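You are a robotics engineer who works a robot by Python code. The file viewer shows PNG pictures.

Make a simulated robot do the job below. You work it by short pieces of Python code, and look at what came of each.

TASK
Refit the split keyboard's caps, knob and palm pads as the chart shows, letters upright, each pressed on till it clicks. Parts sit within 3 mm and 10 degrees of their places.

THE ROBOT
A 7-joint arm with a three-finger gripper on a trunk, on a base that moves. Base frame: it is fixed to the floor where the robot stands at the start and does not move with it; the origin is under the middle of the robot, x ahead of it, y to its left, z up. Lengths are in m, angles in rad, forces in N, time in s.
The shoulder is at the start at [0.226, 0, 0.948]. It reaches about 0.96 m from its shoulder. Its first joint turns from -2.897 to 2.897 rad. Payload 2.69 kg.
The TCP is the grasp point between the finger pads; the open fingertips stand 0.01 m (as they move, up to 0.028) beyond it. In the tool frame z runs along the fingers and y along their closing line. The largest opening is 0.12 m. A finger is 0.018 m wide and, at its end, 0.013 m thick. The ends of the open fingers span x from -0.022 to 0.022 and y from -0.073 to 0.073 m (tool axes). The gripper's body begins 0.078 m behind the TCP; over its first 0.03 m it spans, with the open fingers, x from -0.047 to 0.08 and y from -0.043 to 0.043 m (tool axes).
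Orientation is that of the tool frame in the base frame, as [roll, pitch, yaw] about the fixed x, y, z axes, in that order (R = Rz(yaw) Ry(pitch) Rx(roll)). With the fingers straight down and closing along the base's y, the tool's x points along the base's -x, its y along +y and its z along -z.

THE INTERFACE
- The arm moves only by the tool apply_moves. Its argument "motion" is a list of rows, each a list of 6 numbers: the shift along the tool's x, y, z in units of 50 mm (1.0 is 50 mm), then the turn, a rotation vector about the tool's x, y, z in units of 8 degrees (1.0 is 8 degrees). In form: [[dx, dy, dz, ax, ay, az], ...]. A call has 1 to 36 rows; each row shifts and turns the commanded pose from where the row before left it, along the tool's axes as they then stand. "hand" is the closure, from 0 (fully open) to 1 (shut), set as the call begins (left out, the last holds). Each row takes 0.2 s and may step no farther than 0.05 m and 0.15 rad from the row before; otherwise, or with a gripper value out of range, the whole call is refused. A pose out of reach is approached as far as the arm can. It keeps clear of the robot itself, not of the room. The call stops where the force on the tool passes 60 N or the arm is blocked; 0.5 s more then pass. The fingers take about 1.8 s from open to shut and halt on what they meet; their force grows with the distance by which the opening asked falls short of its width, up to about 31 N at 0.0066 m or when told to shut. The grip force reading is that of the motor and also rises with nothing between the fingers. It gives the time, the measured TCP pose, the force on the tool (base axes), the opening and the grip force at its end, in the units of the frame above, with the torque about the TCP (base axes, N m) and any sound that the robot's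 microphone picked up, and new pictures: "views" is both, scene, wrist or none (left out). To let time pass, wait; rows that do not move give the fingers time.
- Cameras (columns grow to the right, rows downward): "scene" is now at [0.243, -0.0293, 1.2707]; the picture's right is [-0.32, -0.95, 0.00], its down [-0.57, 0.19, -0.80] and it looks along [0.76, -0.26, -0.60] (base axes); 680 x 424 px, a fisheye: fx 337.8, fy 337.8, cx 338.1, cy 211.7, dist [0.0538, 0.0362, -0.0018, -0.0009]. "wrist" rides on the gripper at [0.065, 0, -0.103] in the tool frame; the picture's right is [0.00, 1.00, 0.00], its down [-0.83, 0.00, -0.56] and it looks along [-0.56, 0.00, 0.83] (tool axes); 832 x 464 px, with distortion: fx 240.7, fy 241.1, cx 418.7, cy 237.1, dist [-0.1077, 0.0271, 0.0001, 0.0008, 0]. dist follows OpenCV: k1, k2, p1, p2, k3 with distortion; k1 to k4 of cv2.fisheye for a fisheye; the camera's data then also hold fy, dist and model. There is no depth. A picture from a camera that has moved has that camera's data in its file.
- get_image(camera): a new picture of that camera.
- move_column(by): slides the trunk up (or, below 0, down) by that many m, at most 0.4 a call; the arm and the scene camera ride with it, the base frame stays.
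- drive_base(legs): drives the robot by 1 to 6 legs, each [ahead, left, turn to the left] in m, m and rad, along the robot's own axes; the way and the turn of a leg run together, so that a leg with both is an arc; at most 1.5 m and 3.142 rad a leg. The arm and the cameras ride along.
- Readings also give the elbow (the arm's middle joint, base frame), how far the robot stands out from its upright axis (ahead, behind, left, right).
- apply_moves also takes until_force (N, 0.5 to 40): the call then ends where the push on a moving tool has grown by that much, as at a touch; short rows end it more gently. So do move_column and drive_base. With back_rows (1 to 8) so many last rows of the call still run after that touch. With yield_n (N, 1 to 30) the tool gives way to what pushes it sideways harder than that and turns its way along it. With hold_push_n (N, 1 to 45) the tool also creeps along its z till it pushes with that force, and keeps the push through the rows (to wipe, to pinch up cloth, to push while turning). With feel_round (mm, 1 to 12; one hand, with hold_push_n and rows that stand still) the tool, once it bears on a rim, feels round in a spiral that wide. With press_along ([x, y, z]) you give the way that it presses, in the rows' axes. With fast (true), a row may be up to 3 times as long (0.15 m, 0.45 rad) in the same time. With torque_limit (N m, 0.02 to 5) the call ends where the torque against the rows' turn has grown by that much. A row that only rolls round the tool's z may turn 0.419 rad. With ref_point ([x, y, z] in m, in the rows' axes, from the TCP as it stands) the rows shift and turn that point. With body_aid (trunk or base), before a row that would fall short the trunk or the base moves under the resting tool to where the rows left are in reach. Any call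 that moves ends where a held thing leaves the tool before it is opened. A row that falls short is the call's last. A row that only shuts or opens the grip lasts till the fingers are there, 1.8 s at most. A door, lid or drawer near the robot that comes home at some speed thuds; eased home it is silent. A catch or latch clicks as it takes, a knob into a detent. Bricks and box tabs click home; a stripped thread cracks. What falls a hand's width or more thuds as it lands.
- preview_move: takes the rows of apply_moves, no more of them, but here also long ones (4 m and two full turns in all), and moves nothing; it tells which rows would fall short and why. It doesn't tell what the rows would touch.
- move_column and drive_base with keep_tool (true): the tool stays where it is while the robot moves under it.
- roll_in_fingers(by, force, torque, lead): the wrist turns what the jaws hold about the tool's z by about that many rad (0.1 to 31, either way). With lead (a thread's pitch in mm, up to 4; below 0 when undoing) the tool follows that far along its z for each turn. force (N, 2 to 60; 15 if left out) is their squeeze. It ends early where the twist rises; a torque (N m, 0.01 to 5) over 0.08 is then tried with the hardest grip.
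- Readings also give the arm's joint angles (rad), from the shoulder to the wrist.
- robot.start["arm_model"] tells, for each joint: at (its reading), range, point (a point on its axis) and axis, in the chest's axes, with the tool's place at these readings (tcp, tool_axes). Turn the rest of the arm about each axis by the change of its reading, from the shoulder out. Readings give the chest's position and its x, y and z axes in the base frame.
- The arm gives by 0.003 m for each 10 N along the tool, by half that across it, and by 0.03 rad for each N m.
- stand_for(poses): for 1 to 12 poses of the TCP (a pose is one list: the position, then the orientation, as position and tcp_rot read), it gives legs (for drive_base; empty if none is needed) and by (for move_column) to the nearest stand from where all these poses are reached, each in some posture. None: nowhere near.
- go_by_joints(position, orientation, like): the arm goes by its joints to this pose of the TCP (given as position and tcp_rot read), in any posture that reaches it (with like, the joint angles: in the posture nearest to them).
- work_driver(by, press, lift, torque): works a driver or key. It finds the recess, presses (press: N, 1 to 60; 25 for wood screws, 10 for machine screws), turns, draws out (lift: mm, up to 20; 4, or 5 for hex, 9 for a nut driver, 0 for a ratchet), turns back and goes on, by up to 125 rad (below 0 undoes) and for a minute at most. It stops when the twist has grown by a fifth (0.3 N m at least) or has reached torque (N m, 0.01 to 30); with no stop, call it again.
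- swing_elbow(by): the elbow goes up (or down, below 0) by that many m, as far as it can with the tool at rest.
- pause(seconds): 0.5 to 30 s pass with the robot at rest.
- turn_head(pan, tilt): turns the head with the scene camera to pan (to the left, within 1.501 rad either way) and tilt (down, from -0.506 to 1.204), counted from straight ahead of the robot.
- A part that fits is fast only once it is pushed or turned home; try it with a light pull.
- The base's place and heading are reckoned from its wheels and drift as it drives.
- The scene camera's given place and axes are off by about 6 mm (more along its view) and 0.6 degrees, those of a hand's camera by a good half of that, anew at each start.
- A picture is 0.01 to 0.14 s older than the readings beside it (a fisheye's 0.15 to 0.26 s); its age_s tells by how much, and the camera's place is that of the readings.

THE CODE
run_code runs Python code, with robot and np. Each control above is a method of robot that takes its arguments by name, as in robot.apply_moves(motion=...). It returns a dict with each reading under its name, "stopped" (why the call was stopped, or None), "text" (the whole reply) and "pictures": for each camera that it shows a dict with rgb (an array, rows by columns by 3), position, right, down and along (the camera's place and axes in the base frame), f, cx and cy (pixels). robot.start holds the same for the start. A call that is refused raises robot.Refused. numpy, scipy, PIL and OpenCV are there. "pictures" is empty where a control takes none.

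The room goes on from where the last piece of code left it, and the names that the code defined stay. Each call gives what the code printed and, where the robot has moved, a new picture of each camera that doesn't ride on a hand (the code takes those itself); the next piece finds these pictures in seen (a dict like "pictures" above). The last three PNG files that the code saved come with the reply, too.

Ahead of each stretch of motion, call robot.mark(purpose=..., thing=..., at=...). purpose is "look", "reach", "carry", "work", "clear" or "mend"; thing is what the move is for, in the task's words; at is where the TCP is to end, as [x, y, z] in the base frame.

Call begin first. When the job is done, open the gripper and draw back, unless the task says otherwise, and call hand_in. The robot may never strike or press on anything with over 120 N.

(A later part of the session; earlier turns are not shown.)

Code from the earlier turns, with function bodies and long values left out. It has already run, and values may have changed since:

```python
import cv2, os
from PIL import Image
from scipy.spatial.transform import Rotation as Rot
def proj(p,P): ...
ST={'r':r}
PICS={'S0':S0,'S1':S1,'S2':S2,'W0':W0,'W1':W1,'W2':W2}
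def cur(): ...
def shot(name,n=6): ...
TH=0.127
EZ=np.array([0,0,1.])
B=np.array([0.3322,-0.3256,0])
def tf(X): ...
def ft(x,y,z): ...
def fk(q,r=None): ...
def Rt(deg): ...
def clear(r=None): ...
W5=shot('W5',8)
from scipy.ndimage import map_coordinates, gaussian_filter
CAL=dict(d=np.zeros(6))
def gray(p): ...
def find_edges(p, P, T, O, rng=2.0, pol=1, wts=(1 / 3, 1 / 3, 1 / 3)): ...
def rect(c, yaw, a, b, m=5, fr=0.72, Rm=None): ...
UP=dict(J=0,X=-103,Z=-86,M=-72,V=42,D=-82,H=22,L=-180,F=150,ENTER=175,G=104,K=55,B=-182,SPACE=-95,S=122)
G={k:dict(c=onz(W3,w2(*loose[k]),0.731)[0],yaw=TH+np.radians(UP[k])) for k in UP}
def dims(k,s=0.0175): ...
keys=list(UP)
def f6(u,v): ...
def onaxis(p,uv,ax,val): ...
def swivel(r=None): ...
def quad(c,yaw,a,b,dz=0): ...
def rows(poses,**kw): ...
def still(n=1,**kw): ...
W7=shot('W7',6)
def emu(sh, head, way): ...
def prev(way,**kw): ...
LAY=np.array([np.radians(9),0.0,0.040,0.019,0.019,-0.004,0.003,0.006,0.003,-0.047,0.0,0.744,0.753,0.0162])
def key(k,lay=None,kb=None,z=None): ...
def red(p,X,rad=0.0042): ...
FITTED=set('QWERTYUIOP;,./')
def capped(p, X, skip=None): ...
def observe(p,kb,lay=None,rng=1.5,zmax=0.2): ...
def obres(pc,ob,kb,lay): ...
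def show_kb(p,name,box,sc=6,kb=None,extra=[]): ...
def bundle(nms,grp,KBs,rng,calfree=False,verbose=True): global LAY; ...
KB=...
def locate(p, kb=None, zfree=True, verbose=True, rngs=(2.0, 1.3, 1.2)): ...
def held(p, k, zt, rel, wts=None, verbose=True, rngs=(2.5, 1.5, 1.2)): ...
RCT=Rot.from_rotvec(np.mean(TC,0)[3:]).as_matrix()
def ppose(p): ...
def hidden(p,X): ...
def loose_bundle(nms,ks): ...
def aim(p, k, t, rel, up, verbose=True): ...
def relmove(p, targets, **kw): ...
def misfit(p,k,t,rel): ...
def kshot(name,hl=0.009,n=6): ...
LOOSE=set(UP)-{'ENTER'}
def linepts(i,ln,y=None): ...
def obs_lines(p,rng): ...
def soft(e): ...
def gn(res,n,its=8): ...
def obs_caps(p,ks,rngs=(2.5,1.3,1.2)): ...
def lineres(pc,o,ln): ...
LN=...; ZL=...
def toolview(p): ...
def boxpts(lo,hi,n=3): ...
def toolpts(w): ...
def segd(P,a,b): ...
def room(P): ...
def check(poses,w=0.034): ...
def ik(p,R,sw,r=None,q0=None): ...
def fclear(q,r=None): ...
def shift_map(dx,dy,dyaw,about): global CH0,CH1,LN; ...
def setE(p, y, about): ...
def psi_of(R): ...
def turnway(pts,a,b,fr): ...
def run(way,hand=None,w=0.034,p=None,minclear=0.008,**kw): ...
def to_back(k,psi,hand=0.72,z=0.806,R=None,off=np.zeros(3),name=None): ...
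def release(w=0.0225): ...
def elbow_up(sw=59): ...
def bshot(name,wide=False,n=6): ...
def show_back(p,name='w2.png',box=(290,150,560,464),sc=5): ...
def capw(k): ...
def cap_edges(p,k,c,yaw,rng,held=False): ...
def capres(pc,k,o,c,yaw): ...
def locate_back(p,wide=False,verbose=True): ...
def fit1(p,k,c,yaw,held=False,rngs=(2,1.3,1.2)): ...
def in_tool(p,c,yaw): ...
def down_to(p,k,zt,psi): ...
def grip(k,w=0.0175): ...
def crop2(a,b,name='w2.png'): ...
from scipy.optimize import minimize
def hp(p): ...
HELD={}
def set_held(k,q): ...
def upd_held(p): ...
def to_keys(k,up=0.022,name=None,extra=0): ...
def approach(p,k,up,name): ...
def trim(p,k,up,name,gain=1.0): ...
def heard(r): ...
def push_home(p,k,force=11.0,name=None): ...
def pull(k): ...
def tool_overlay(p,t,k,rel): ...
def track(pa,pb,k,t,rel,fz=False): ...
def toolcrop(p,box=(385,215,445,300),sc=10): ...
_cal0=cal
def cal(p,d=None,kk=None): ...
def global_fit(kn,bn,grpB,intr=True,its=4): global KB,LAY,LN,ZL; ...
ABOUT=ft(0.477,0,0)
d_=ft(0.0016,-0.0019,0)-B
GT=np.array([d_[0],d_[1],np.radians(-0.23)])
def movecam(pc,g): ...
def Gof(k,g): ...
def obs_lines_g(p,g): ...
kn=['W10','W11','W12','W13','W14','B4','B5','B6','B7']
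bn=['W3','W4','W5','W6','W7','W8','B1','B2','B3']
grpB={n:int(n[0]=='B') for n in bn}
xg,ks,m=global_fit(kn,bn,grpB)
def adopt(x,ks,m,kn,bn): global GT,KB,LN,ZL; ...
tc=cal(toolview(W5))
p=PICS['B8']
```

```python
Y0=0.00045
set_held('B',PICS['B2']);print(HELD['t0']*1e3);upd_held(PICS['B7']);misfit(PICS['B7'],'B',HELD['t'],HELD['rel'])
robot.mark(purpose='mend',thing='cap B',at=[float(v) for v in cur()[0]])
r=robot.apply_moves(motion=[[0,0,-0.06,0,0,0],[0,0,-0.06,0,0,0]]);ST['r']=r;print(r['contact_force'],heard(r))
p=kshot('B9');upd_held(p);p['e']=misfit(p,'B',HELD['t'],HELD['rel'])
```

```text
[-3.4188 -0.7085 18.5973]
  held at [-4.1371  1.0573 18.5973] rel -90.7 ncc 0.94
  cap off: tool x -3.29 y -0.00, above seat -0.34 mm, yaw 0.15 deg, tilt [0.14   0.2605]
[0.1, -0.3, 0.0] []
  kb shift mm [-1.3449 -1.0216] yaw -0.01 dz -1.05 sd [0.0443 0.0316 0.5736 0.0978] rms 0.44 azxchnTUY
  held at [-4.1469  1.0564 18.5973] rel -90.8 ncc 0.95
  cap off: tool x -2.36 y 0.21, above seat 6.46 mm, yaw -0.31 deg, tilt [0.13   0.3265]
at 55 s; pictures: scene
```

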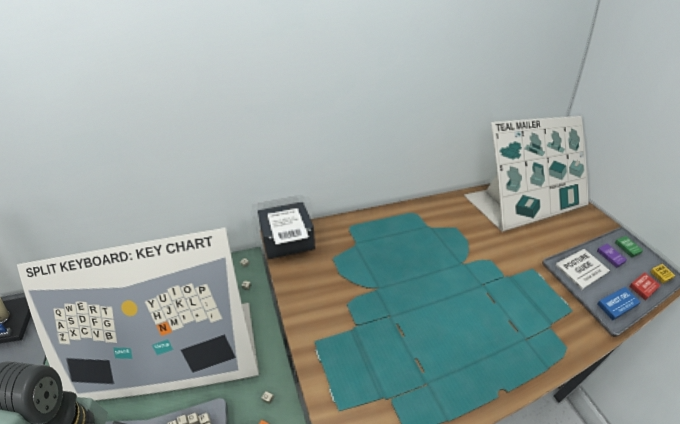

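```python
def sil(p,zt,x0,y0,half=0.009,wts=(1/3,1/3,1/3),rng=3.0,pol=1):
    # far top edge and near bottom edge of a cap between the fingers -> tool x of each
    tc=toolview(p);tc['g']=gray(p);ys=y0+np.linspace(-.005,.005,9);out=[]
    for sgn,xx,z in((-1,x0-half+0.0006,zt),(1,x0+half,zt+0.011)):
        P=np.c_[0*ys+xx,ys,0*ys+z];m,n,st=find_edges(tc,P,np.tile([0,1.,0],(9,1)),np.tile([sgn,0,0.],(9,1)),rng,pol,wts)
        X=onaxis(cal(tc),m,2,z)[:,0];out+=[np.median(X[st>1])*1e3,np.std(X[st>1])*1e3,np.median(st)]
    return np.array(out)
for n,x,y in (('B2',-0.00012,-0.0013),('B3',-0.00084,Y0),('B4',-0.00084,Y0),('B7',-0.00084,Y0)):
    s=sil(PICS[n],0.0184,x,y);print(n,s,'rel to centre',s[[0,3]]-x*1e3)
print(in_tool(PICS['B2'],G['B']['c'],G['B']['yaw']),in_tool(PICS['B1'],G['B']['c'],G['B']['yaw']))
for k in keys: print(k,tf(G[k]['c']),np.degrees(G[k]['yaw']-TH).round(1))
```

```text
B2 [-8.2461  0.0309 17.2678  9.0064  0.0649 13.8776] rel to centre [-8.1261  9.1264]
B3 [-9.2189  0.1239 10.72    8.2819  0.0239 10.1107] rel to centre [-8.3789  9.1219]
B4 [-9.0908  0.0955 32.3877  8.3646  0.0387 32.1304] rel to centre [-8.2508  9.2046]
B7 [-9.0655  0.0389 27.0584  8.2148  0.0551  9.6336] rel to centre [-8.2255  9.0548]
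(array([-0.0034, -0.0008,  0.0186]), np.float64(-1.5701237486154986)) (array([0.0031, 0.0026, 0.0736]), np.float64(-1.5725553131822325))
J [0.8258 0.2023 0.7332] -0.1
X [0.8682 0.2075 0.7332] -101.3
Z [0.9091 0.151  0.7332] -85.9
M [0.9012 0.1081 0.7332] -69.3
V [0.8507 0.1395 0.7332] 38.4
D [0.8537 0.0887 0.7332] -79.2
H [0.8554 0.0477 0.7332] 25.0
L [0.8508 0.0096 0.7332] -182.2
F [ 0.8277 -0.0531  0.7332] 150.4
ENTER [ 0.8286 -0.1224  0.7325] 172.4
G [ 0.8241 -0.1722  0.7332] 102.5
K [ 0.824  -0.2382  0.7332] 54.1
B [ 0.887  -0.1503  0.7332] -186.1
SPACE [ 0.888  -0.1971  0.7332] -99.2
S [ 0.9048 -0.2451  0.7332] 120.2
at 55 s; pictures: none, as the robot has not moved
```

```python
def irls(res,n,its=10,tol=0.005):
    # res(y)->(prior residuals, data residuals, data weights); Cauchy weights on the data
    y=np.zeros(n)
    for it in range(its):
        a,e,w=res(y);sc=max(1.0,4.0*0.55**it);W=w/np.sqrt(1+(e/sc)**2);r0=np.r_[a,e*W];Jm=np.zeros((len(r0),n))
        for i in range(n):
            y1=y.copy();y1[i]+=1e-3;a1,e1,_=res(y1);Jm[:,i]=(np.r_[a1,e1*W]-r0)/1e-3
        dy=np.linalg.lstsq(Jm,-r0,rcond=None)[0];y+=dy
        if np.abs(dy).max()<tol and sc==1: break
    return y,np.sqrt(np.diag(np.linalg.inv(Jm.T@Jm))),np.sqrt(np.sum((e*w)**2)/np.sum(w**2))
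def capraw(pc,k,o,c,yaw): return ((proj(pc,rect(c,yaw,*dims(k,o['s']),7)[0])-o['m'])*o['n']).sum(1)/0.35,o['w']
def lineraw(pc,o,ln): return [(((proj(pc,linepts(i,ln[i])[o[i][2]])-o[i][0][o[i][2]])*o[i][1][o[i][2]]).sum(1)/0.45,np.ones(o[i][2].sum())) for i in (0,1)]
def cat(L): return np.concatenate([a for a,b in L]),np.concatenate([b for a,b in L])
def locate_back(p,wide=False,verbose=True,ks=None):
    p['E']=np.zeros(6);about=ppose(p)[0];Y=np.zeros(6);sig=np.array([3,3,1.0,1.2,1.2,5.0]) if wide else np.array([1.2,1.2,1.0,1.2,1.2,2.0])
    for rng in (4,3,1.6,1.2):
        F={k:cap_edges(p,k,G[k]['c'],G[k]['yaw'],rng) for k in sorted(LOOSE if ks is None else ks)};F={k:o for k,o in F.items() if o}
        OL=obs_lines(p,rng*1.5) if p.get('lines',True) else None
        def res(y):
            pc=cal(p,CAL['d']+setE(p,(Y+y)*1e-3,about))
            return ((Y+y)/sig,)+cat((lineraw(pc,OL,LN) if OL else [])+[capraw(pc,k,o,G[k]['c'],G[k]['yaw']) for k,o in F.items()])
        y,sd,rms=irls(res,6,6);Y=Y+y;p['E']=setE(p,Y*1e-3,about)
    p['Y']=Y;p['loose']=set(LOOSE if ks is None else ks)
    if verbose: print('  back corr',np.round(Y,1),'sd',np.round(sd[:3],2),'rms %.2f'%rms,''.join(k[0] for k in F),[int(o[2].sum()) for o in OL] if OL else '')
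    return F
def global_fit(kn,bn,grpB,its=7):
    ks=sorted(k for k in UP if k!='ENTER');ko=[];bo=[]
    for n in kn:
        p=PICS[n];locate(p,verbose=False);lay=LAY.copy();lay[11:13]+=p['dz'];ko.append(observe(p,p['kb'],lay,1.2))
    for n in bn:
        p=PICS[n];F={k:cap_edges(p,k,*Gof(k,grpB[n]),1.3) for k in p['loose']};bo.append(({k:o for k,o in F.items() if o},obs_lines_g(p,grpB[n])))
    x0=np.r_[CAL['d'],CAL['k'],KB,LAY[11:14],ZL,LN.ravel(),GT,np.concatenate([[*G[k]['c'][:2],G[k]['yaw']] for k in ks]),np.zeros(6*len(kn)),np.concatenate([PICS[n]['E'] for n in bn])];m=25+3*len(ks)
    def block(x,j):
        n=(kn+bn)[j];lay=LAY.copy();lay[11:14]=x[12:15];C=x[25:m].reshape(-1,3);pc=cal(PICS[n],x[:6]+x[m+6*j:m+6*j+6],x[6:9])
        if j<len(kn): e=obres(pc,ko[j],x[9:12],lay);return e,np.ones(len(e))
        if grpB[n]==0: pc=movecam(pc,x[22:25])
        F,OL=bo[j-len(kn)];return cat(lineraw(pc,OL,x[16:22].reshape(2,3))+[capraw(pc,k,F[k],np.r_[C[i,:2],x[15]],C[i,2]) for i,k in enumerate(ks) if k in F])
    N=len(kn+bn);pri=np.r_[[.004]*3,[.007]*3,[.003,.003,.001],[1]*(m-9),np.tile([.0008]*3+[.0012]*3,N)];ref=np.r_[x0[:m],np.zeros(6*N)];ref[:9]=0;x=x0.copy()
    g=np.zeros(len(x));g[:3]=RCT[2]/1e-5
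    for it in range(its):
        rowsJ=[np.diag(1/pri),g[None]];rr=[(x-ref)/pri,[g@(x-x0)]];sc=max(1,4*.55**it)
        for j in range(N):
            e,w=block(x,j);W=w/np.sqrt(1+(e/sc)**2);Jb=np.zeros((len(e),len(x)))
            for i in list(range(15 if j<len(kn) else m))+list(range(m+6*j,m+6*j+6)):
                x1=x.copy();x1[i]+=1e-6;Jb[:,i]=(block(x1,j)[0]-e)*W/1e-6
            rowsJ.append(Jb);rr.append(e*W)
        Jm=np.vstack(rowsJ);r0=np.concatenate(rr);dx=np.linalg.lstsq(Jm,-r0,rcond=None)[0];x+=dx
    sd=np.sqrt(np.diag(np.linalg.inv(Jm.T@Jm)))
    print('rms %.3f'%np.sqrt(np.mean(r0**2)),'last step',np.abs(dx).max()*1e3,'\nd',x[:6]*1e3,'sd',sd[:6]*1e3,'\nk',x[6:9]*1e3,sd[6:9]*1e3,'\nz stem,top,size,ZL',x[12:16]*1e3,sd[12:16]*1e3,'GT',x[22:25]*1e3)
    print('E',dict(zip(kn+bn,np.round(x[m:].reshape(-1,6)*1e3,1).tolist())))
    return x,ks,m
for n in ('B1','B2','B3'): locate_back(PICS[n],True,ks=PICS[n]['loose'])
xg,ks,m=global_fit(kn,bn,grpB);adopt(xg,ks,m,kn,bn)
for n in bn: print(n,'cap top z in tool %.2f'%((ppose(PICS[n])[0][2]-ZL)*1e3))
print(in_tool(PICS['B2'],G['B']['c'],G['B']['yaw']))
for n,k in (('W14','ENTER'),('B7','B')):
    p=PICS[n];locate(p,verbose=False);c,y=key(k,None,p['kb']);print(n,in_tool(p,c+EZ*p['dz'],y)[0]*1e3)
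```

```text
back corr [ 1.1 -0.6 -1.   0.   0.5 -0.6] sd [0.11 0.12 0.13] rms 1.02 BFGS [17, 8]
  back corr [-0.4 -1.1  0.6  0.4  0.8 -3.6] sd [0.1  0.09 0.1 ] rms 1.52 BFS [15, 5]
  back corr [ 0.4 -1.8 -0.7 -0.4  1.  -1.5] sd [0.1  0.11 0.09] rms 1.07 FGS [16, 7]
rms 0.377 last step 0.11830815190477506 
d [ 1.1202  0.9044  0.5727 -5.8944  2.5147 -1.8177] sd [0.3343 0.2995 0.2008 0.8555 2.4227 3.4427] 
k [-0.9165 -1.6565 -0.4802] [1.5659 0.5185 0.593 ] 
z stem,top,size,ZL [749.126  757.2382  16.0198 733.2391] [0.3666 0.3583 0.0193 0.402 ] GT [ 1.1328 -1.7008 -0.7716]
E {'W10': [0.3, -0.3, 0.7, 0.3, 1.1, -0.6], 'W11': [-0.2, 0.1, -0.8, 0.3, -0.5, 0.6], 'W12': [0.4, 0.3, -0.7, 0.1, 0.0, 0.3], 'W13': [0.3, 0.4, 0.6, -0.3, -0.2, -0.0], 'W14': [-1.0, 0.3, -0.6, 0.3, -1.0, 0.8], 'B4': [0.2, -0.0, 0.3, 0.0, -0.5, 0.6], 'B5': [-0.5, -0.1, 0.9, 0.4, 0.4, -0.8], 'B6': [0.3, 0.0, -0.7, 0.1, 0.5, -0.8], 'B7': [-0.3, -0.3, 0.7, -0.2, 0.2, -0.2], 'W3': [0.5, 0.4, -0.5, 0.2, -0.0, 1.4], 'W4': [-0.5, 0.5, -0.4, -0.4, 0.1, -0.0], 'W5': [0.2, -0.3, -0.2, -0.3, 1.1, -0.1], 'W6': [0.1, -0.2, -0.4, -0.6, 0.2, -1.1], 'W7': [-0.2, 0.0, -1.5, -0.3, -0.7, 0.1], 'W8': [0.3, -0.2, 1.8, -0.6, -0.3, -0.2], 'B1': [0.6, -0.9, 0.7, 0.4, 0.4, -0.1], 'B2': [-0.5, 0.3, -0.6, 0.8, -0.6, 0.2], 'B3': [-0.0, 0.0, 0.9, -0.4, -0.1, -0.3]}
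dz 8.861128287126142e-10 ZL 0.7332391481723142 top 0.7572382297538048 [-1.0653  1.1248 -0.0269]
W3 cap top z in tool 326.25
W4 cap top z in tool 165.81
W5 cap top z in tool 70.38
W6 cap top z in tool 39.18
W7 cap top z in tool 19.32
W8 cap top z in tool 18.61
B1 cap top z in tool 73.51
B2 cap top z in tool 18.51
B3 cap top z in tool 18.36
(array([-0.0005, -0.0013,  0.0185]), np.float64(-1.567728788472146))
W14 [ 0.7364  0.3647 18.5048]
B7 [-0.9111  0.343  18.1604]
at 55 s; pictures: none, as the robot has not moved
```

```python
Y0=0.00035
s=sil(PICS['B7'],0.01816,-0.00091,Y0);s4=sil(PICS['B4'],0.01816,-0.00091,Y0);SO=(s[[0,3]]+s4[[0,3]])/2+0.91;print(SO)
def sil_x(p,zt,x0,y0,extra=0.0,**kw):
    s=sil(p,zt,x0,y0,half=0.009+extra,**kw);x=s[[0,3]]-SO-np.array([-1,1])*extra*1e3
    return x,s[[2,5]]
def set_held(k,q2,q3,**kw):
    # q2: before closing, q3: closed on the table
    t2,rel=in_tool(q2,G[k]['c'],G[k]['yaw']);z=(t2[2]+in_tool(q3,G[k]['c'],G[k]['yaw'])[0][2])/2-0.0002
    d,s=track(q2,q3,k,t2,rel);relq=np.round(rel/(np.pi/2))*np.pi/2
    ex=0.0045 if len(k)>1 and abs(np.sin(relq))>0.5 else 0
    x,st=sil_x(q3,z,t2[0]+d[0],Y0,ex,**kw);xm=(t2[0]+d[0])*1e3+(t2[2]-z)*550
    print('  held z %.2f, x by outline'%(z*1e3),x,'by map+letter %.2f'%xm,'ncc %.2f'%s)
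    xx=np.median([x[0],x[1],xm])*1e-3
    HELD.update(k=k,pic=q3,t0=np.array([xx,Y0,z]),rel0=relq,rel=relq);HELD['t']=HELD['t0'].copy()
set_held('B',PICS['B2'],PICS['B3'])
p=PICS['B9'];locate(p);upd_held(p);p['e']=misfit(p,'B',HELD['t'],HELD['rel'])
p=trim(p,'B',0.0045,'B10')
```

```text
[-8.1479  9.1914]
  held z 18.24, x by outline [-1.0934 -0.9455] by map+letter -1.02 ncc 0.97
  kb shift mm [-1.0159 -0.9061] yaw 0.01 dz -1.11 sd [0.0443 0.0315 0.5765 0.0976] rms 0.45 azxchnTUY
  held at [-1.0238  0.371  18.2358] rel -90.8 ncc 0.98
  cap off: tool x 0.83 y 0.25, above seat 6.72 mm, yaw -0.41 deg, tilt [0.13   0.3265]
  cmd [-0.9249 -0.2795  2.2237] F [-0.3, 0.6, -0.7] [-2.051, 1.499, 1.583, 2.272, 1.641, 1.606, 1.532]
  kb shift mm [-0.9999  0.3401] yaw -0.02 dz -0.13 sd [0.0432 0.0317 0.5661 0.093 ] rms 0.39 azxchnTUY
  held at [-1.0128  0.3638 18.2358] rel -90.6 ncc 0.98
  cap off: tool x -0.40 y 0.05, above seat 4.23 mm, yaw -0.42 deg, tilt [0.0664 0.3197]
at 56 s; pictures: scene
```

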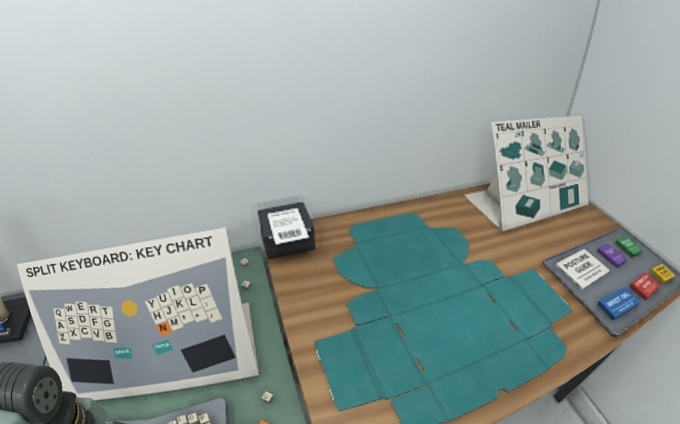

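```python
p,ok=push_home(p,'B',12.0)
if ok:
    r=robot.apply_moves(motion=[[0,0,-0.005,0,0,0]]*3+[[0]*6]*2,until_force=2.0);ST['r']=r;print('  pull',r['contact_force'],r['ft_torque'],heard(r))
    p=kshot('B11');misfit(p,'B',HELD['t'],HELD['rel'])
```

```text
F [-1.3, -1.0, 12.2] ['heard: snap']
  kb shift mm [-0.2221 -0.7078] yaw -0.06 dz 0.79 sd [0.042  0.0301 0.5441 0.086 ] rms 0.51 azxcvhnTUY
  held at [-1.0198  0.3695 18.2358] rel -90.7 ncc 0.98
  cap off: tool x -0.01 y -0.03, above seat -0.14 mm, yaw -0.40 deg, tilt [0.1301 0.4457]
  pull [-0.2, -0.7, 10.4] [0.01, -0.01, -0.02] ['mean force: [0.19, -0.58, 10.37]']
  kb shift mm [-0.293  -0.7461] yaw -0.07 dz 0.84 sd [0.0422 0.0303 0.545  0.0926] rms 0.53 azxcvhnTUY
  cap off: tool x -0.00 y -0.05, above seat -0.15 mm, yaw -0.40 deg, tilt [0.1509 0.4745]
at 58 s; pictures: scene
```

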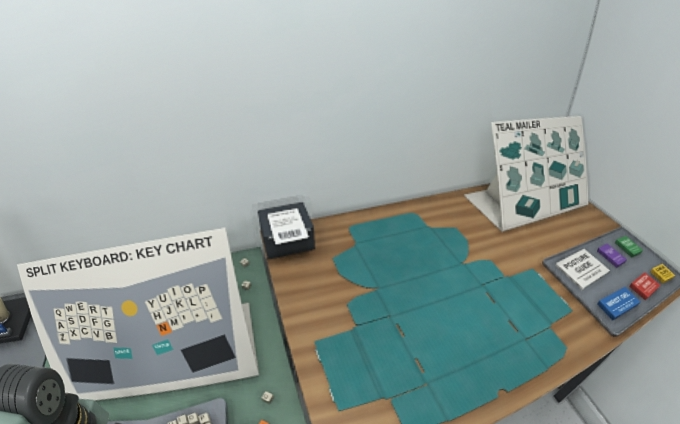

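```python
r=robot.apply_moves(motion=[[0,0,-0.016,0,0,0]]*4+[[0]*6]*2);ST['r']=r;print(r['contact_force'],r['ft_torque'],heard(r))
fz=float(r['text'].split('mean force: [')[1].split(']')[0].split(',')[2])
if fz>-1.2:
    r=robot.apply_moves(motion=[[0,0,-(fz+2.0)*0.3/50/2,0,0,0]]*2+[[0]*6]*2);ST['r']=r;print(r['contact_force'],r['ft_torque'],heard(r))
p=kshot('B12');misfit(p,'B',HELD['t'],HELD['rel'])
```

```text
[0.1, -0.5, -0.4] [0.02, 0.01, 0.02] ['mean force: [0.02, -0.02, 1.32]']
[-2.5, 0.0, 0.1] [-0.01, 0.03, -0.02] ['mean force: [-2.67, 0.2, -0.13]']
  kb shift mm [-1.5692 -0.7582] yaw -0.03 dz -0.31 sd [0.0409 0.0304 0.5386 0.0816] rms 0.50 azxcvhnTUY
  cap off: tool x -0.10 y -0.07, above seat -0.16 mm, yaw -0.41 deg, tilt [-0.0575  0.2663]
at 61 s; pictures: scene
```

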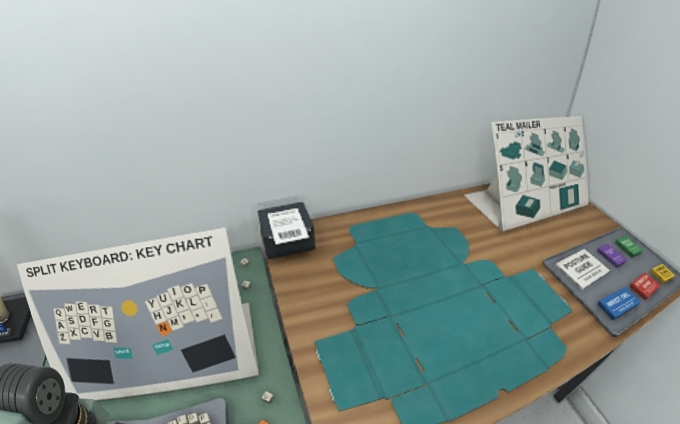

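```python
robot.mark(purpose='work',thing='cap B',at=[float(v) for v in cur()[0]+EZ*0.007])
r=release();print(r['grip_width'],heard(r));FITTED.add('B')
r=robot.apply_moves(motion=[[0,0,-0.11,0,0,0],[0,0.03,-0.10,0,0,0],[0,0.17,-0.01,0,0,0],[0,0.14,0,0,0,0]]);ST['r']=r;print(r['contact_force'],heard(r))
p=kshot('B13',None);c,y=key('B',None,p['kb']);print(in_tool(p,c+EZ*p['dz'],y)[0]*1e3)
r=robot.apply_moves(motion=[[0,0,0.02,0,0,0]]*8,until_force=4.0);ST['r']=r;print(r['contact_force'],r['ft_torque'],heard(r))
p=kshot('B14',None);c,y=key('B',None,p['kb']);print(in_tool(p,c+EZ*p['dz'],y)[0]*1e3)
show_kb(p,'w2.png',(290,170,560,400),kb=p['kb'])
```

```text
0.0219 ['mean force: [-1.07, 0.07, -0.28]']
[-0.4, 1.1, 0.4] []
  kb shift mm [-2.0894 -0.9728] yaw 0.06 dz -0.23 sd [0.0627 0.0336 0.7264 0.1126] rms 0.32 zhnTUYR
[ -0.1841 -15.7388  29.3289]
[-0.1, 0.6, 1.3] [0.02, -0.01, 0.05] ["stopped in row 7: the force on the tool changed by as much as was asked; the commanded pose now lies on the row's line, as far along as the tool got"]
  kb shift mm [0.1132 0.0493] yaw 0.07 dz 0.27 sd [0.0602 0.0326 0.6876 0.1125] rms 0.45 gzhnTUYR
[ -0.8895 -16.7341  25.8394]
at 65 s; pictures: scene, w2.png
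```

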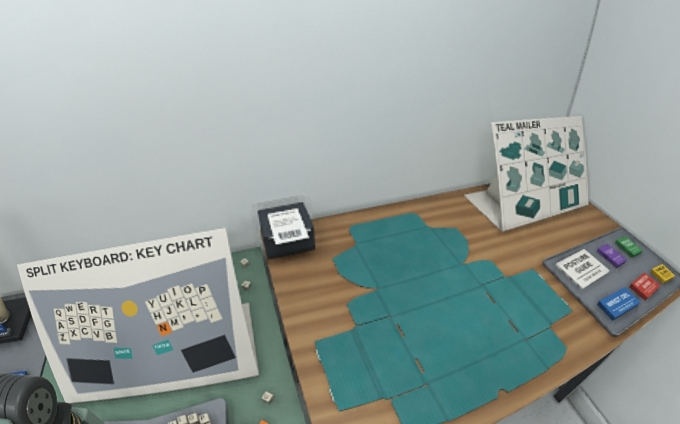

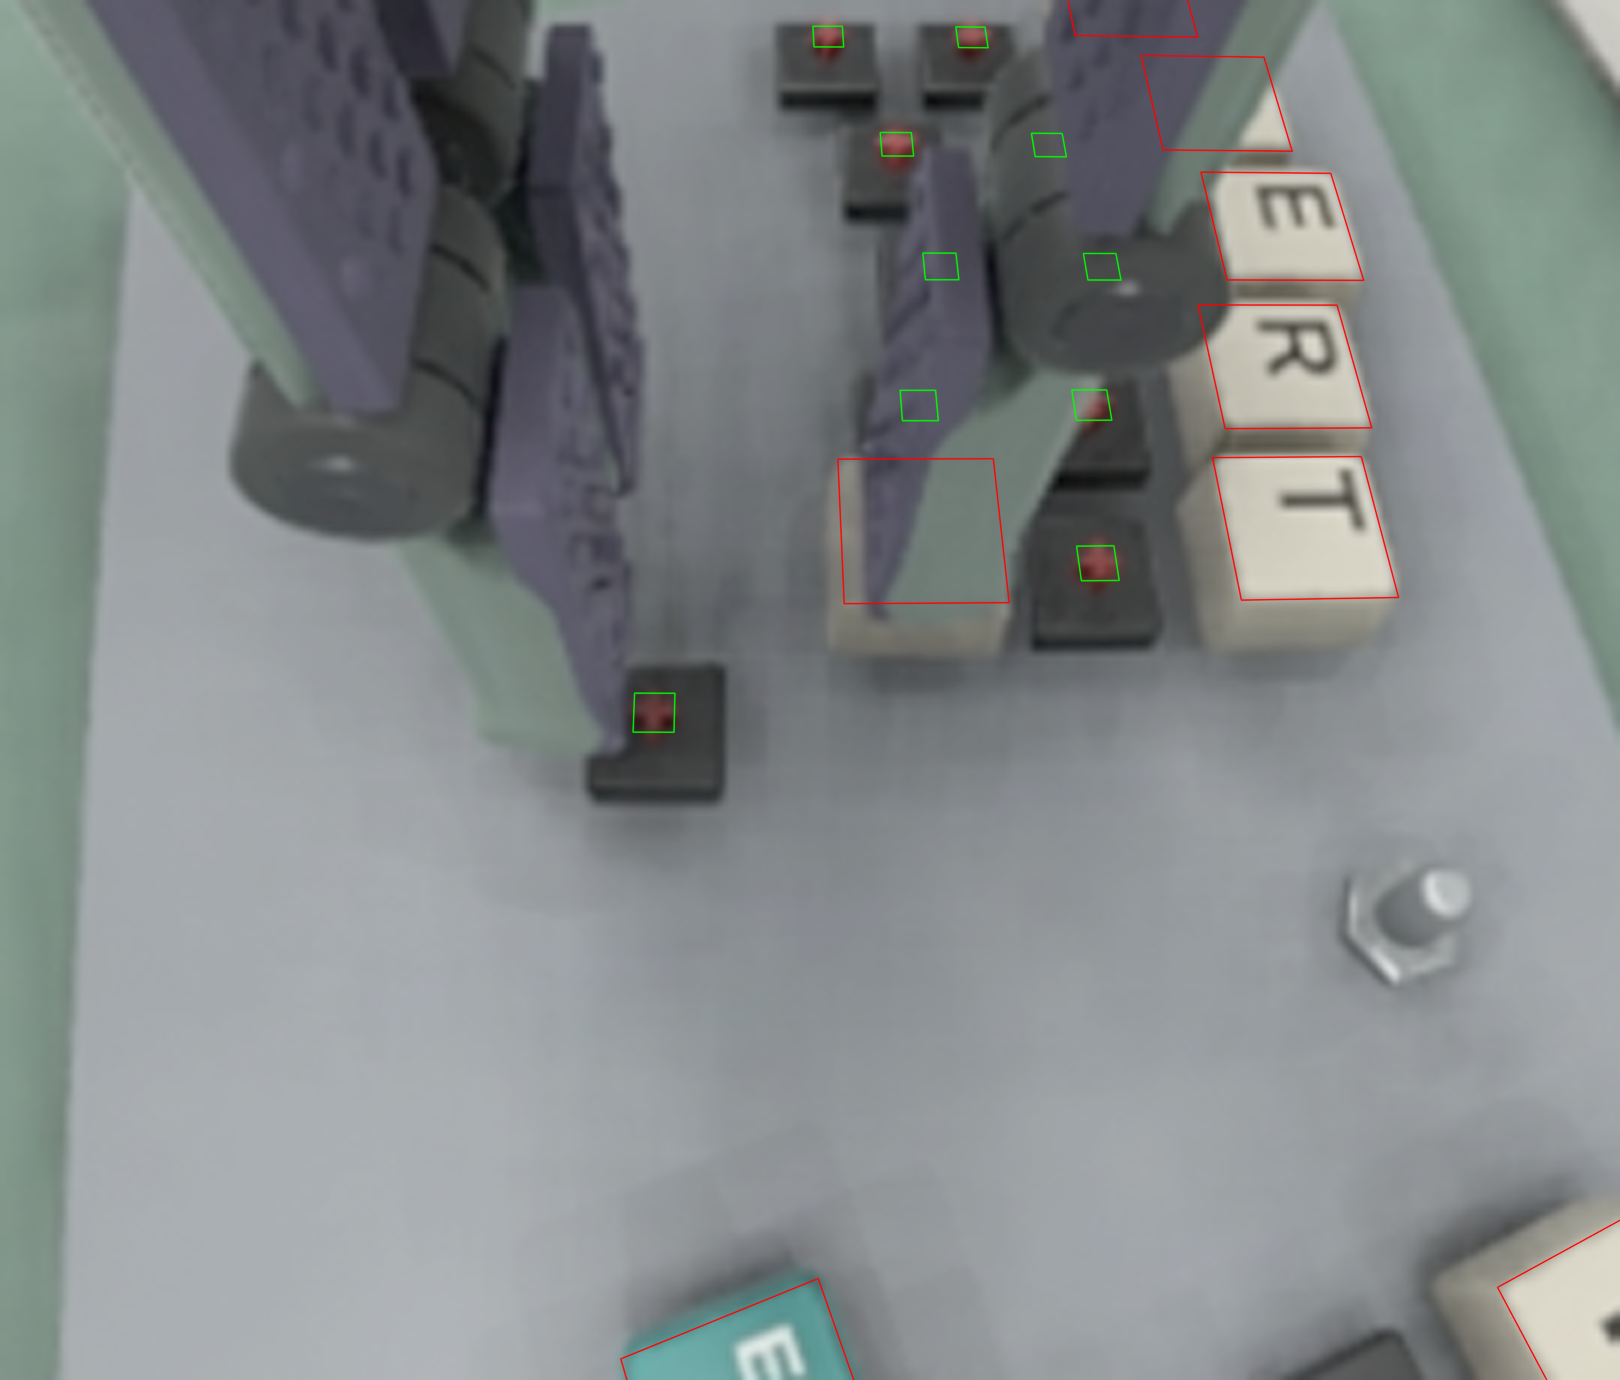

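```python
ZT=0.02585
def elbow_up(sw=62):
    p,R=cur();q0=np.array(ST['r']['joint angles'],float)
    for s in (sw,sw-1,sw-2,sw-4,sw-6,sw-9,sw-12):
        q,e=ik(p,R,s,q0=q0)
        if q[1]<2.16 and q[2]<2.56: break
    by=fk(q)[0][3][2]-fk(q0)[0][3][2]+0.006
    r=robot.swing_elbow(by=float(by));ST['r']=r;print('  elbow up %.3f swivel %.1f'%(by,swivel()),r['stopped'] or '',heard(r))
def down_to(p,k,zt,psi,R=None,tolz=0.00045,tolx=0.0012):
    c=G[k]['c'];R=Rt(psi) if R is None else R;p0,R0=ppose(p);tgt=c-R@np.array([0,Y0,zt]);d=tgt-p0
    q_,e=ik(tgt,R,swivel()-0.17*abs(d[2])*1e3,q0=ST['r']['joint angles']);fc=fclear(q_);print('  forearm will be %.3f off'%fc);assert fc>0.046
    r=relmove(p,[(np.r_[p0[:2]+d[:2]*f2,p0[2]+d[2]*f],R) for f,f2 in((0.5,0.8),(0.85,1),(0.97,1),(1,1))]);clear();print('  swivel %.1f'%swivel(),'F',r['contact_force'],heard(r))
    for i in range(3):
        q=bshot(k+'2');t,rel=in_tool(q,c,G[k]['yaw']);print('  cap in tool',t*1e3,'rel %.1f'%np.degrees(rel))
        e=t-np.array([0,Y0,zt])
        if i==2 or (abs(e[2])<tolz and abs(e[0])<tolx and abs(e[1])<0.002): break
        r=robot.apply_moves(motion=[[float(v) for v in e/0.05*0.9]+[0,0,0]]);ST['r']=r
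    return q
def hover(k,psi0,**kw):
    rel=np.round((np.degrees(G[k]['yaw']-TH)-psi0)/90)*90;psi=np.degrees(G[k]['yaw']-TH)-rel
    to_back(k,psi,**{'hand':1-0.026/0.12,**kw});elbow_up();p=bshot(k+'1');print('  cap in tool',in_tool(p,G[k]['c'],G[k]['yaw']));return p,psi
p,psi=hover('G',282)
show_back(p,box=(200,100,640,464),sc=3)
```

```text
rows 33 {'chart': 0.027, 'wall': 0.079, 'gusset': 0.039, 'printer': 0.106} 
t 71.8 p [1.1726, -0.3916, 0.8057] rot [-3.139, 0.004, 1.92] F [0.3, -0.2, 0.2] T [0.0, -0.01, 0.01] w 0.026 0.0 
  q [-0.799, 1.803, 1.833, 1.374, 1.281, 1.367, -2.318] el [0.8317, -0.2839, 1.1037] tr 0.005 
  tf tcp [ 0.8253 -0.1719  0.8057] elbow [ 0.5012 -0.0209  1.1048] wrist [ 0.8249 -0.1695  1.0416] forearm axis to chart edge 0.077
  elbow up 0.107 swivel 57.4  []
  back corr [-1.4  0.9 -0.1 -0.1 -0.1  0. ] sd [0.11 0.14 0.17] rms 1.05 GK [15, 13]
  cap in tool (array([ 0.0011, -0.    ,  0.0732]), np.float64(3.139160712378647))
at 73 s; pictures: scene, w2.png
```

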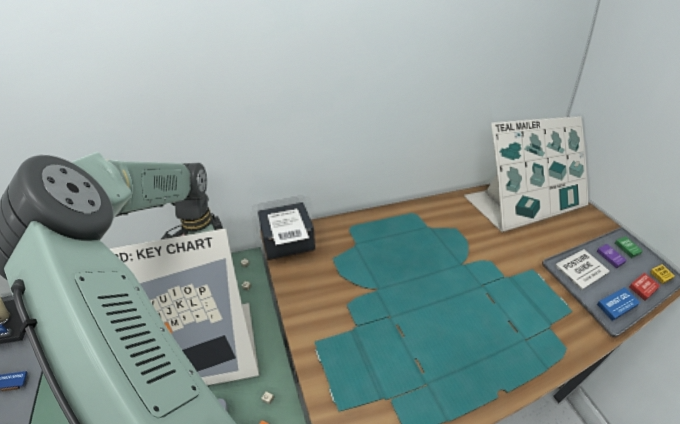

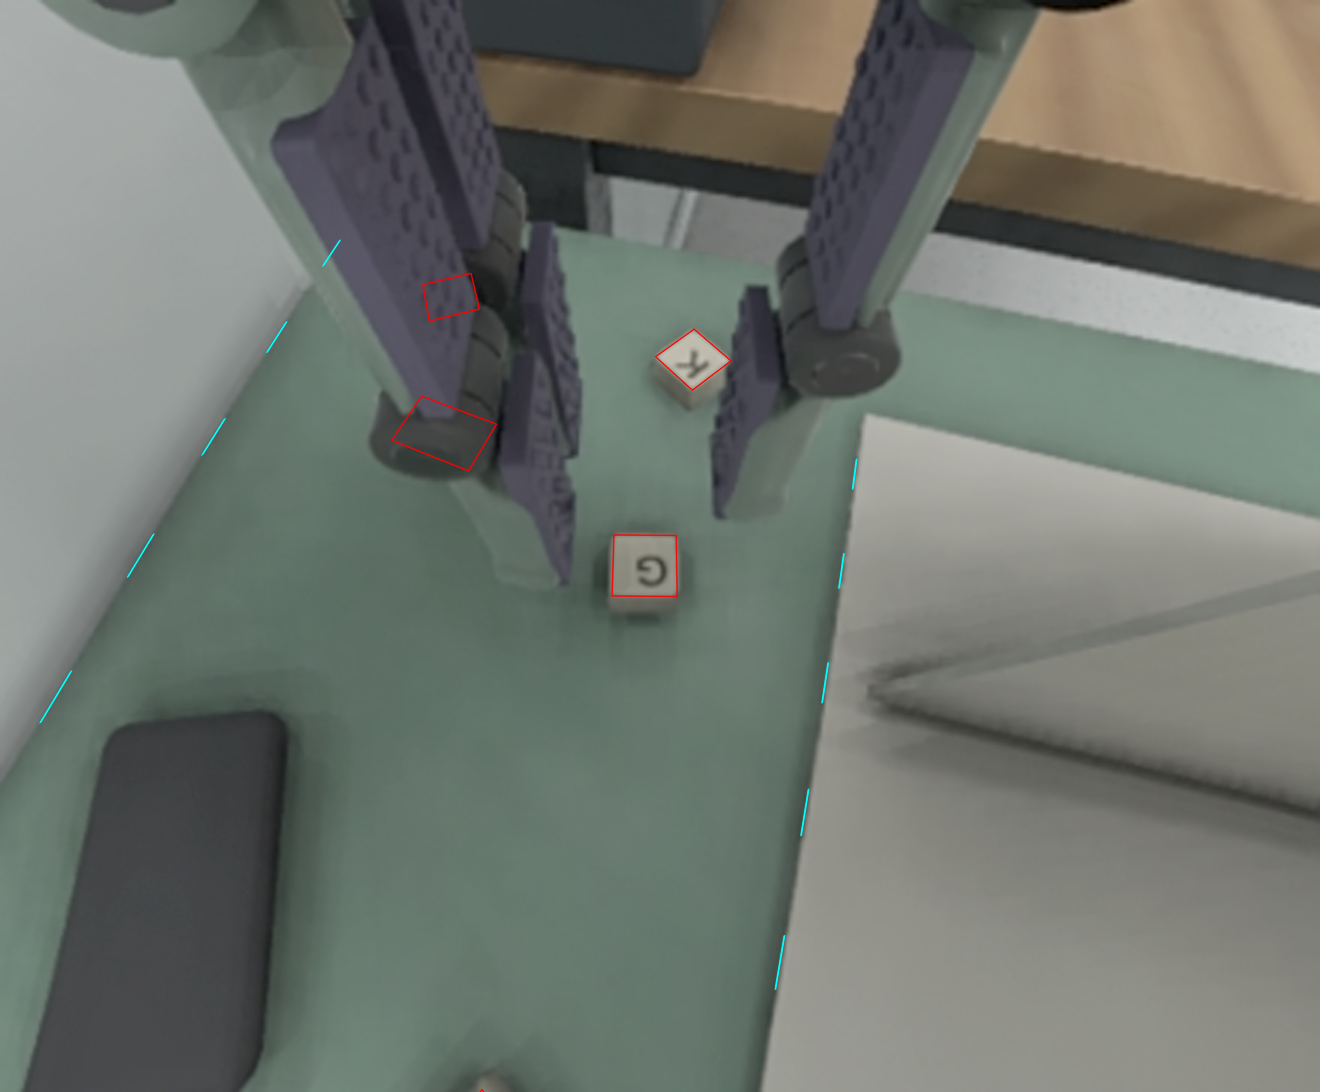

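```python
def grip(k,w=0.0175,sq=0.0045):
    r=still(hand=1-(w-sq)/0.12);print('  grip',r['grip_width'],r['grip_force'],r['contact_force'],heard(r))
    q=shot(k+'3');q['held']=0.009;LOOSE.discard(k);locate_back(q);return q
q2=down_to(p,'G',0.0231,psi)
q3=grip('G');set_held('G',q2,q3);crop2(q2,q3)
```

```text
forearm will be 0.054 off
  tf tcp [ 0.8224 -0.1705  0.7575] elbow [ 0.5176 -0.0706  1.1581] wrist [ 0.8244 -0.1689  0.9935] forearm axis to chart edge 0.055
  swivel 46.9 F [0.4, -0.3, -0.2] []
  back corr [ 1.   1.2  0.6 -0.9  0.2 -0.3] sd [0.07 0.15 0.15] rms 0.85 GK [11, 9]
  cap in tool [-1.2748  0.9107 23.9918] rel 179.9
  back corr [-1.7 -0.5 -0.7 -1.   0.4 -0.3] sd [0.08 0.2  0.16] rms 1.20 GK [11, 10]
  cap in tool [ 0.548   0.5806 23.0391] rel 179.8
  grip 0.0177 18.3 [-0.3, -0.9, 0.1] ['mean force: [0.18, 0.16, 0.02]']
  back corr [-0.3 -0.5  0.3 -0.2  0.1  1. ] sd [0.09 0.24 0.17] rms 0.65 K [11, 10]
  held z 22.82, x by outline [0.1183 0.2258] by map+letter 0.41 ncc 0.95
at 76 s; pictures: scene, w2.png
```

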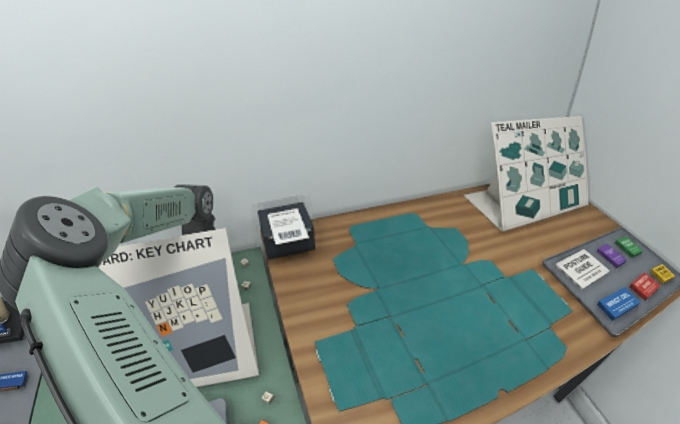

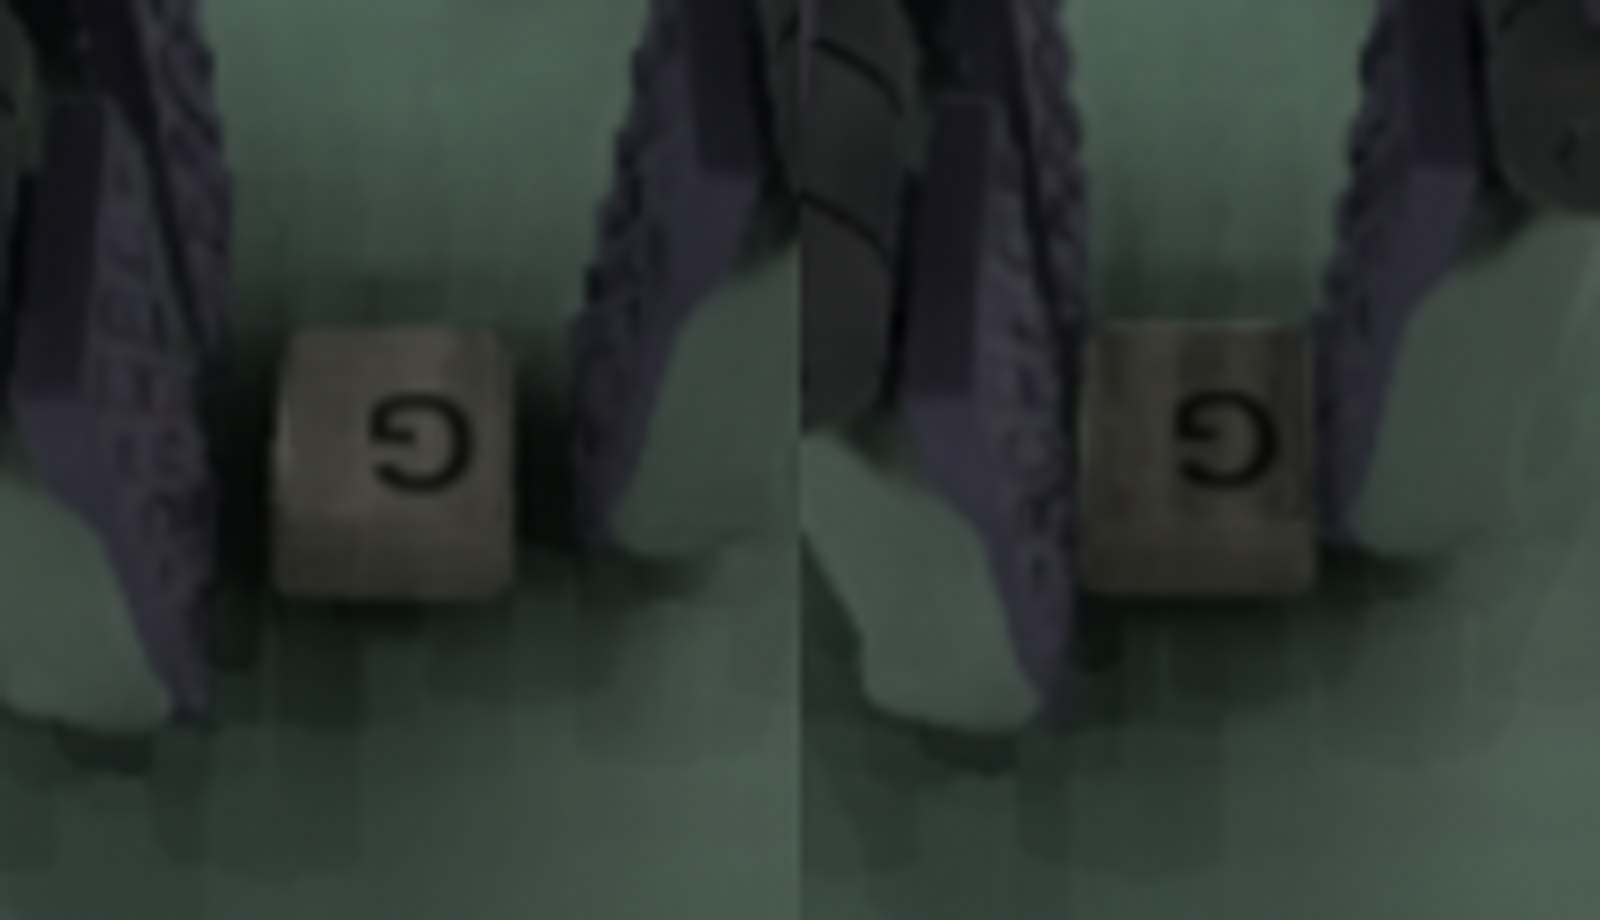

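```python
p=to_keys('G',up=0.018)
print(sil_x(p,HELD['t'][2],HELD['t'][0],Y0))
show_kb(p,'w2.png',(270,170,560,464),sc=5,kb=p['kb'])
```

```text
rows 23 {'chart': 0.03, 'wall': 0.078, 'gusset': 0.036, 'printer': 0.103} 
t 81.0 p [0.8017, -0.2272, 0.7968] rot [3.137, -0.001, -0.062] F [0.6, -0.1, 0.1] T [0.01, 0.02, -0.01] w 0.0177 17.9 
  q [-1.983, 1.55, 1.56, 2.229, 1.576, 1.588, -0.068] el [0.4417, -0.215, 1.0235] tr 0.005 
  kb shift mm [-0.2497 -0.6953] yaw 0.13 dz 0.75 sd [0.0241 0.0283 0.2543 0.0379] rms 0.64 asdzhjklnmOTUWPB.,EI/;YRQ
  held at [ 0.2736  0.4097 22.8192] rel 180.6 ncc 0.97
  cap off: tool x 1.52 y 0.00, above seat 16.58 mm, yaw -0.29 deg, tilt [ 0.2562 -0.3986]
(array([-0.4719,  0.301 ]), array([17.8736, 26.7556]))
at 81 s; pictures: scene, w2.png
```

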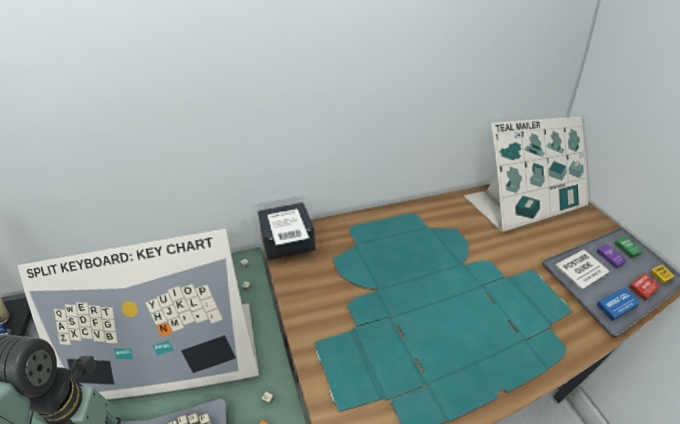

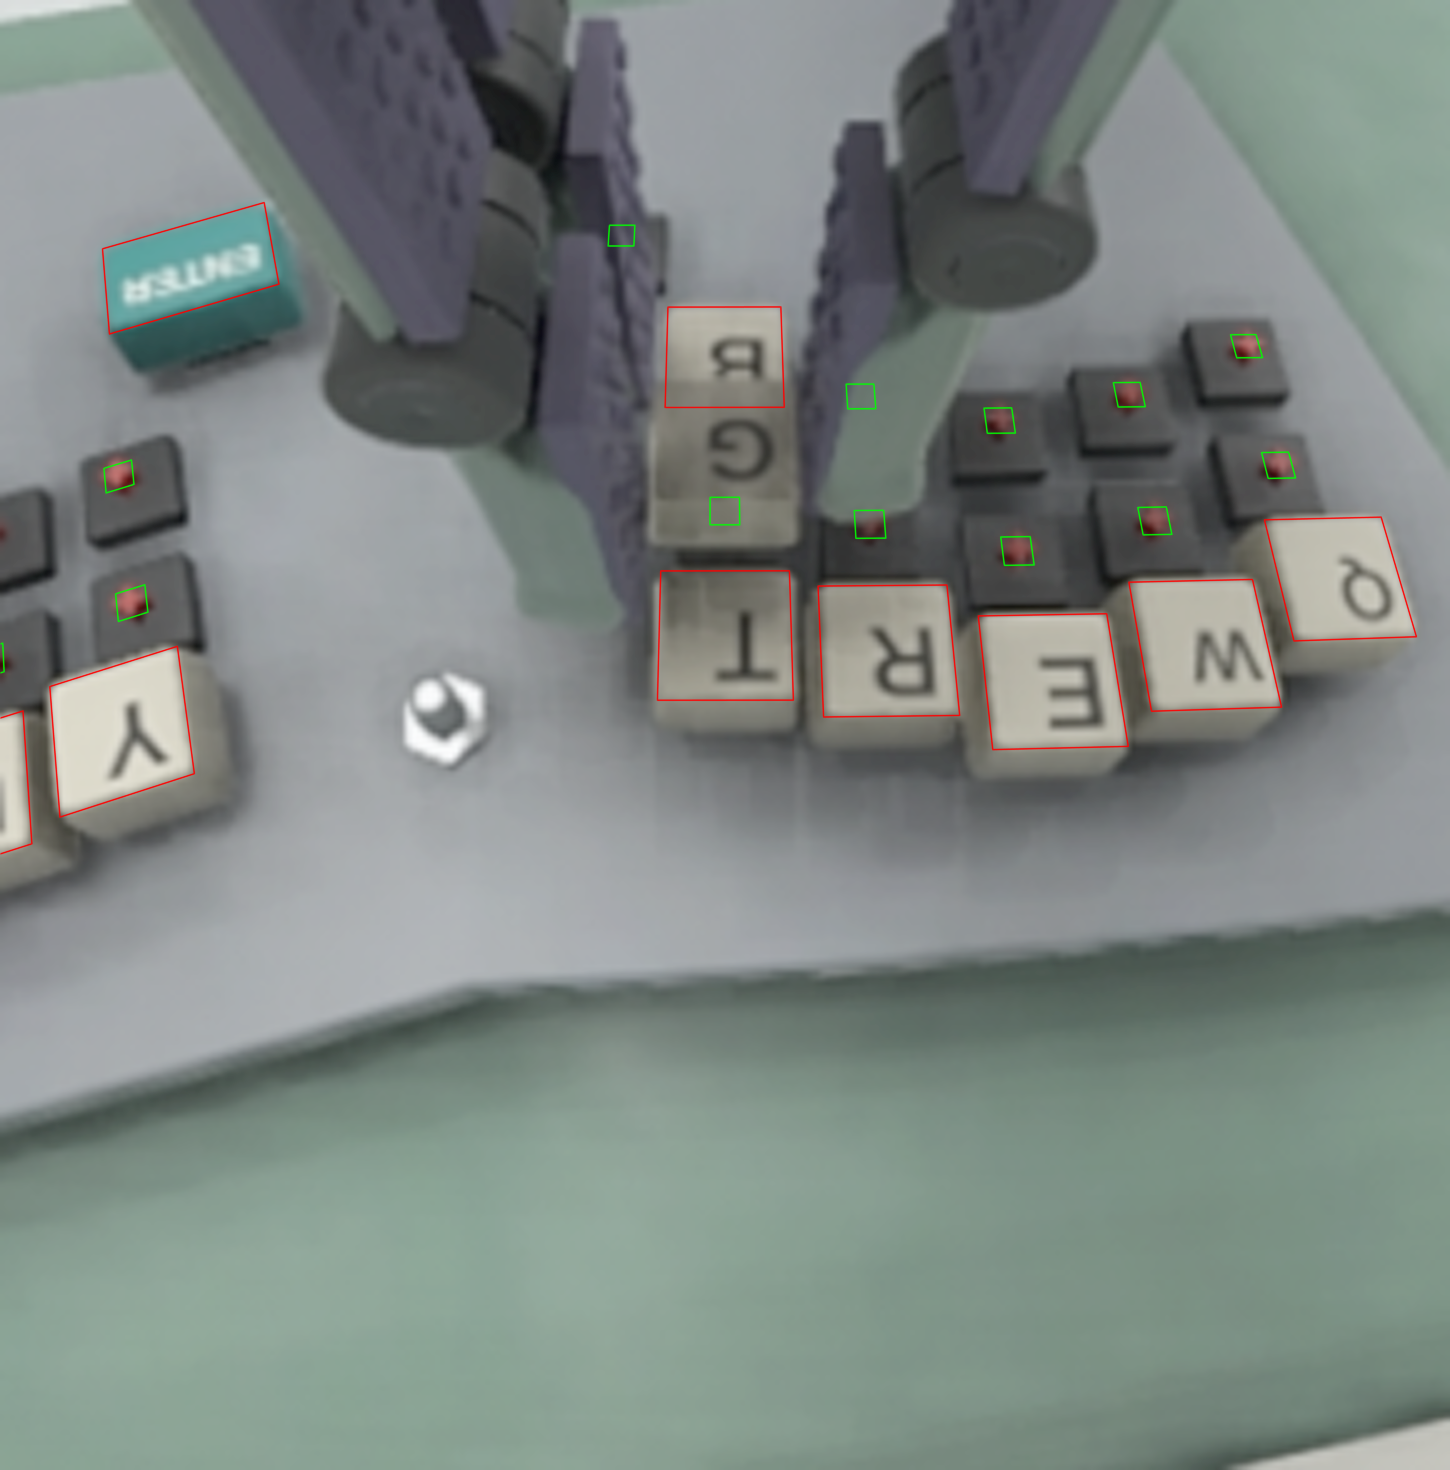

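```python
def approach(p,k,up,name,force=3.0):
    t,rel=HELD['t'],HELD['rel'];p0,R0=ppose(p);h=-misfit(p,k,t,rel)[2]*1e-3
    ups=[max(h-0.003,0.0135)];n=max(1,int(np.ceil((ups[0]-up)/0.0035)));ups+=list(np.linspace(ups[0],up,n+1)[1:])
    r=relmove(p,[aim(p,k,t,rel,u) for u in ups],until_force=force);print('  F',r['contact_force'],heard(r))
    q=kshot(name);upd_held(q);q['e']=misfit(q,k,HELD['t'],rel);return q
def align(p,k,up,tol=0.45,n=3):
    for i in range(n):
        if np.abs(p['e'][:2]).max()<tol: break
        p=trim(p,k,min(-p['e'][2]*1e-3,up),k+'6',0.8)
    return p
p=approach(p,'G',0.0052,'G5')
p=align(p,'G',0.0048)
```

```text
cap off: tool x 1.52 y 0.00, above seat 16.58 mm, yaw -0.29 deg, tilt [ 0.2562 -0.3986]
  F [0.0, -0.8, -0.1] []
  kb shift mm [ 0.2279 -2.0381] yaw 0.27 dz 0.26 sd [0.0225 0.0264 0.2446 0.0323] rms 0.64 asdzhjklnmOTUWPB.,EI/;YRQ
  held at [ 0.2805  0.4226 22.8192] rel 181.2 ncc 0.96
  cap off: tool x -0.86 y -1.37, above seat 5.52 mm, yaw 0.24 deg, tilt [-0.1929  0.3284]
  cmd [0.6222 1.0019 0.7184] F [-0.8, 0.2, -0.4] [-1.983, 1.543, 1.59, 2.234, 1.609, 1.578, -0.084]
  kb shift mm [ 0.0929 -1.131 ] yaw 0.19 dz -0.55 sd [0.0227 0.0259 0.2449 0.032 ] rms 0.65 asdzhjklnmOTUWPB.,EI/;YRQ
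  held at [ 0.2738  0.4154 22.8192] rel 180.8 ncc 0.96
  cap off: tool x -0.04 y -0.24, above seat 5.39 mm, yaw 0.22 deg, tilt [-0.2483  0.2989]
at 83 s; pictures: scene
```

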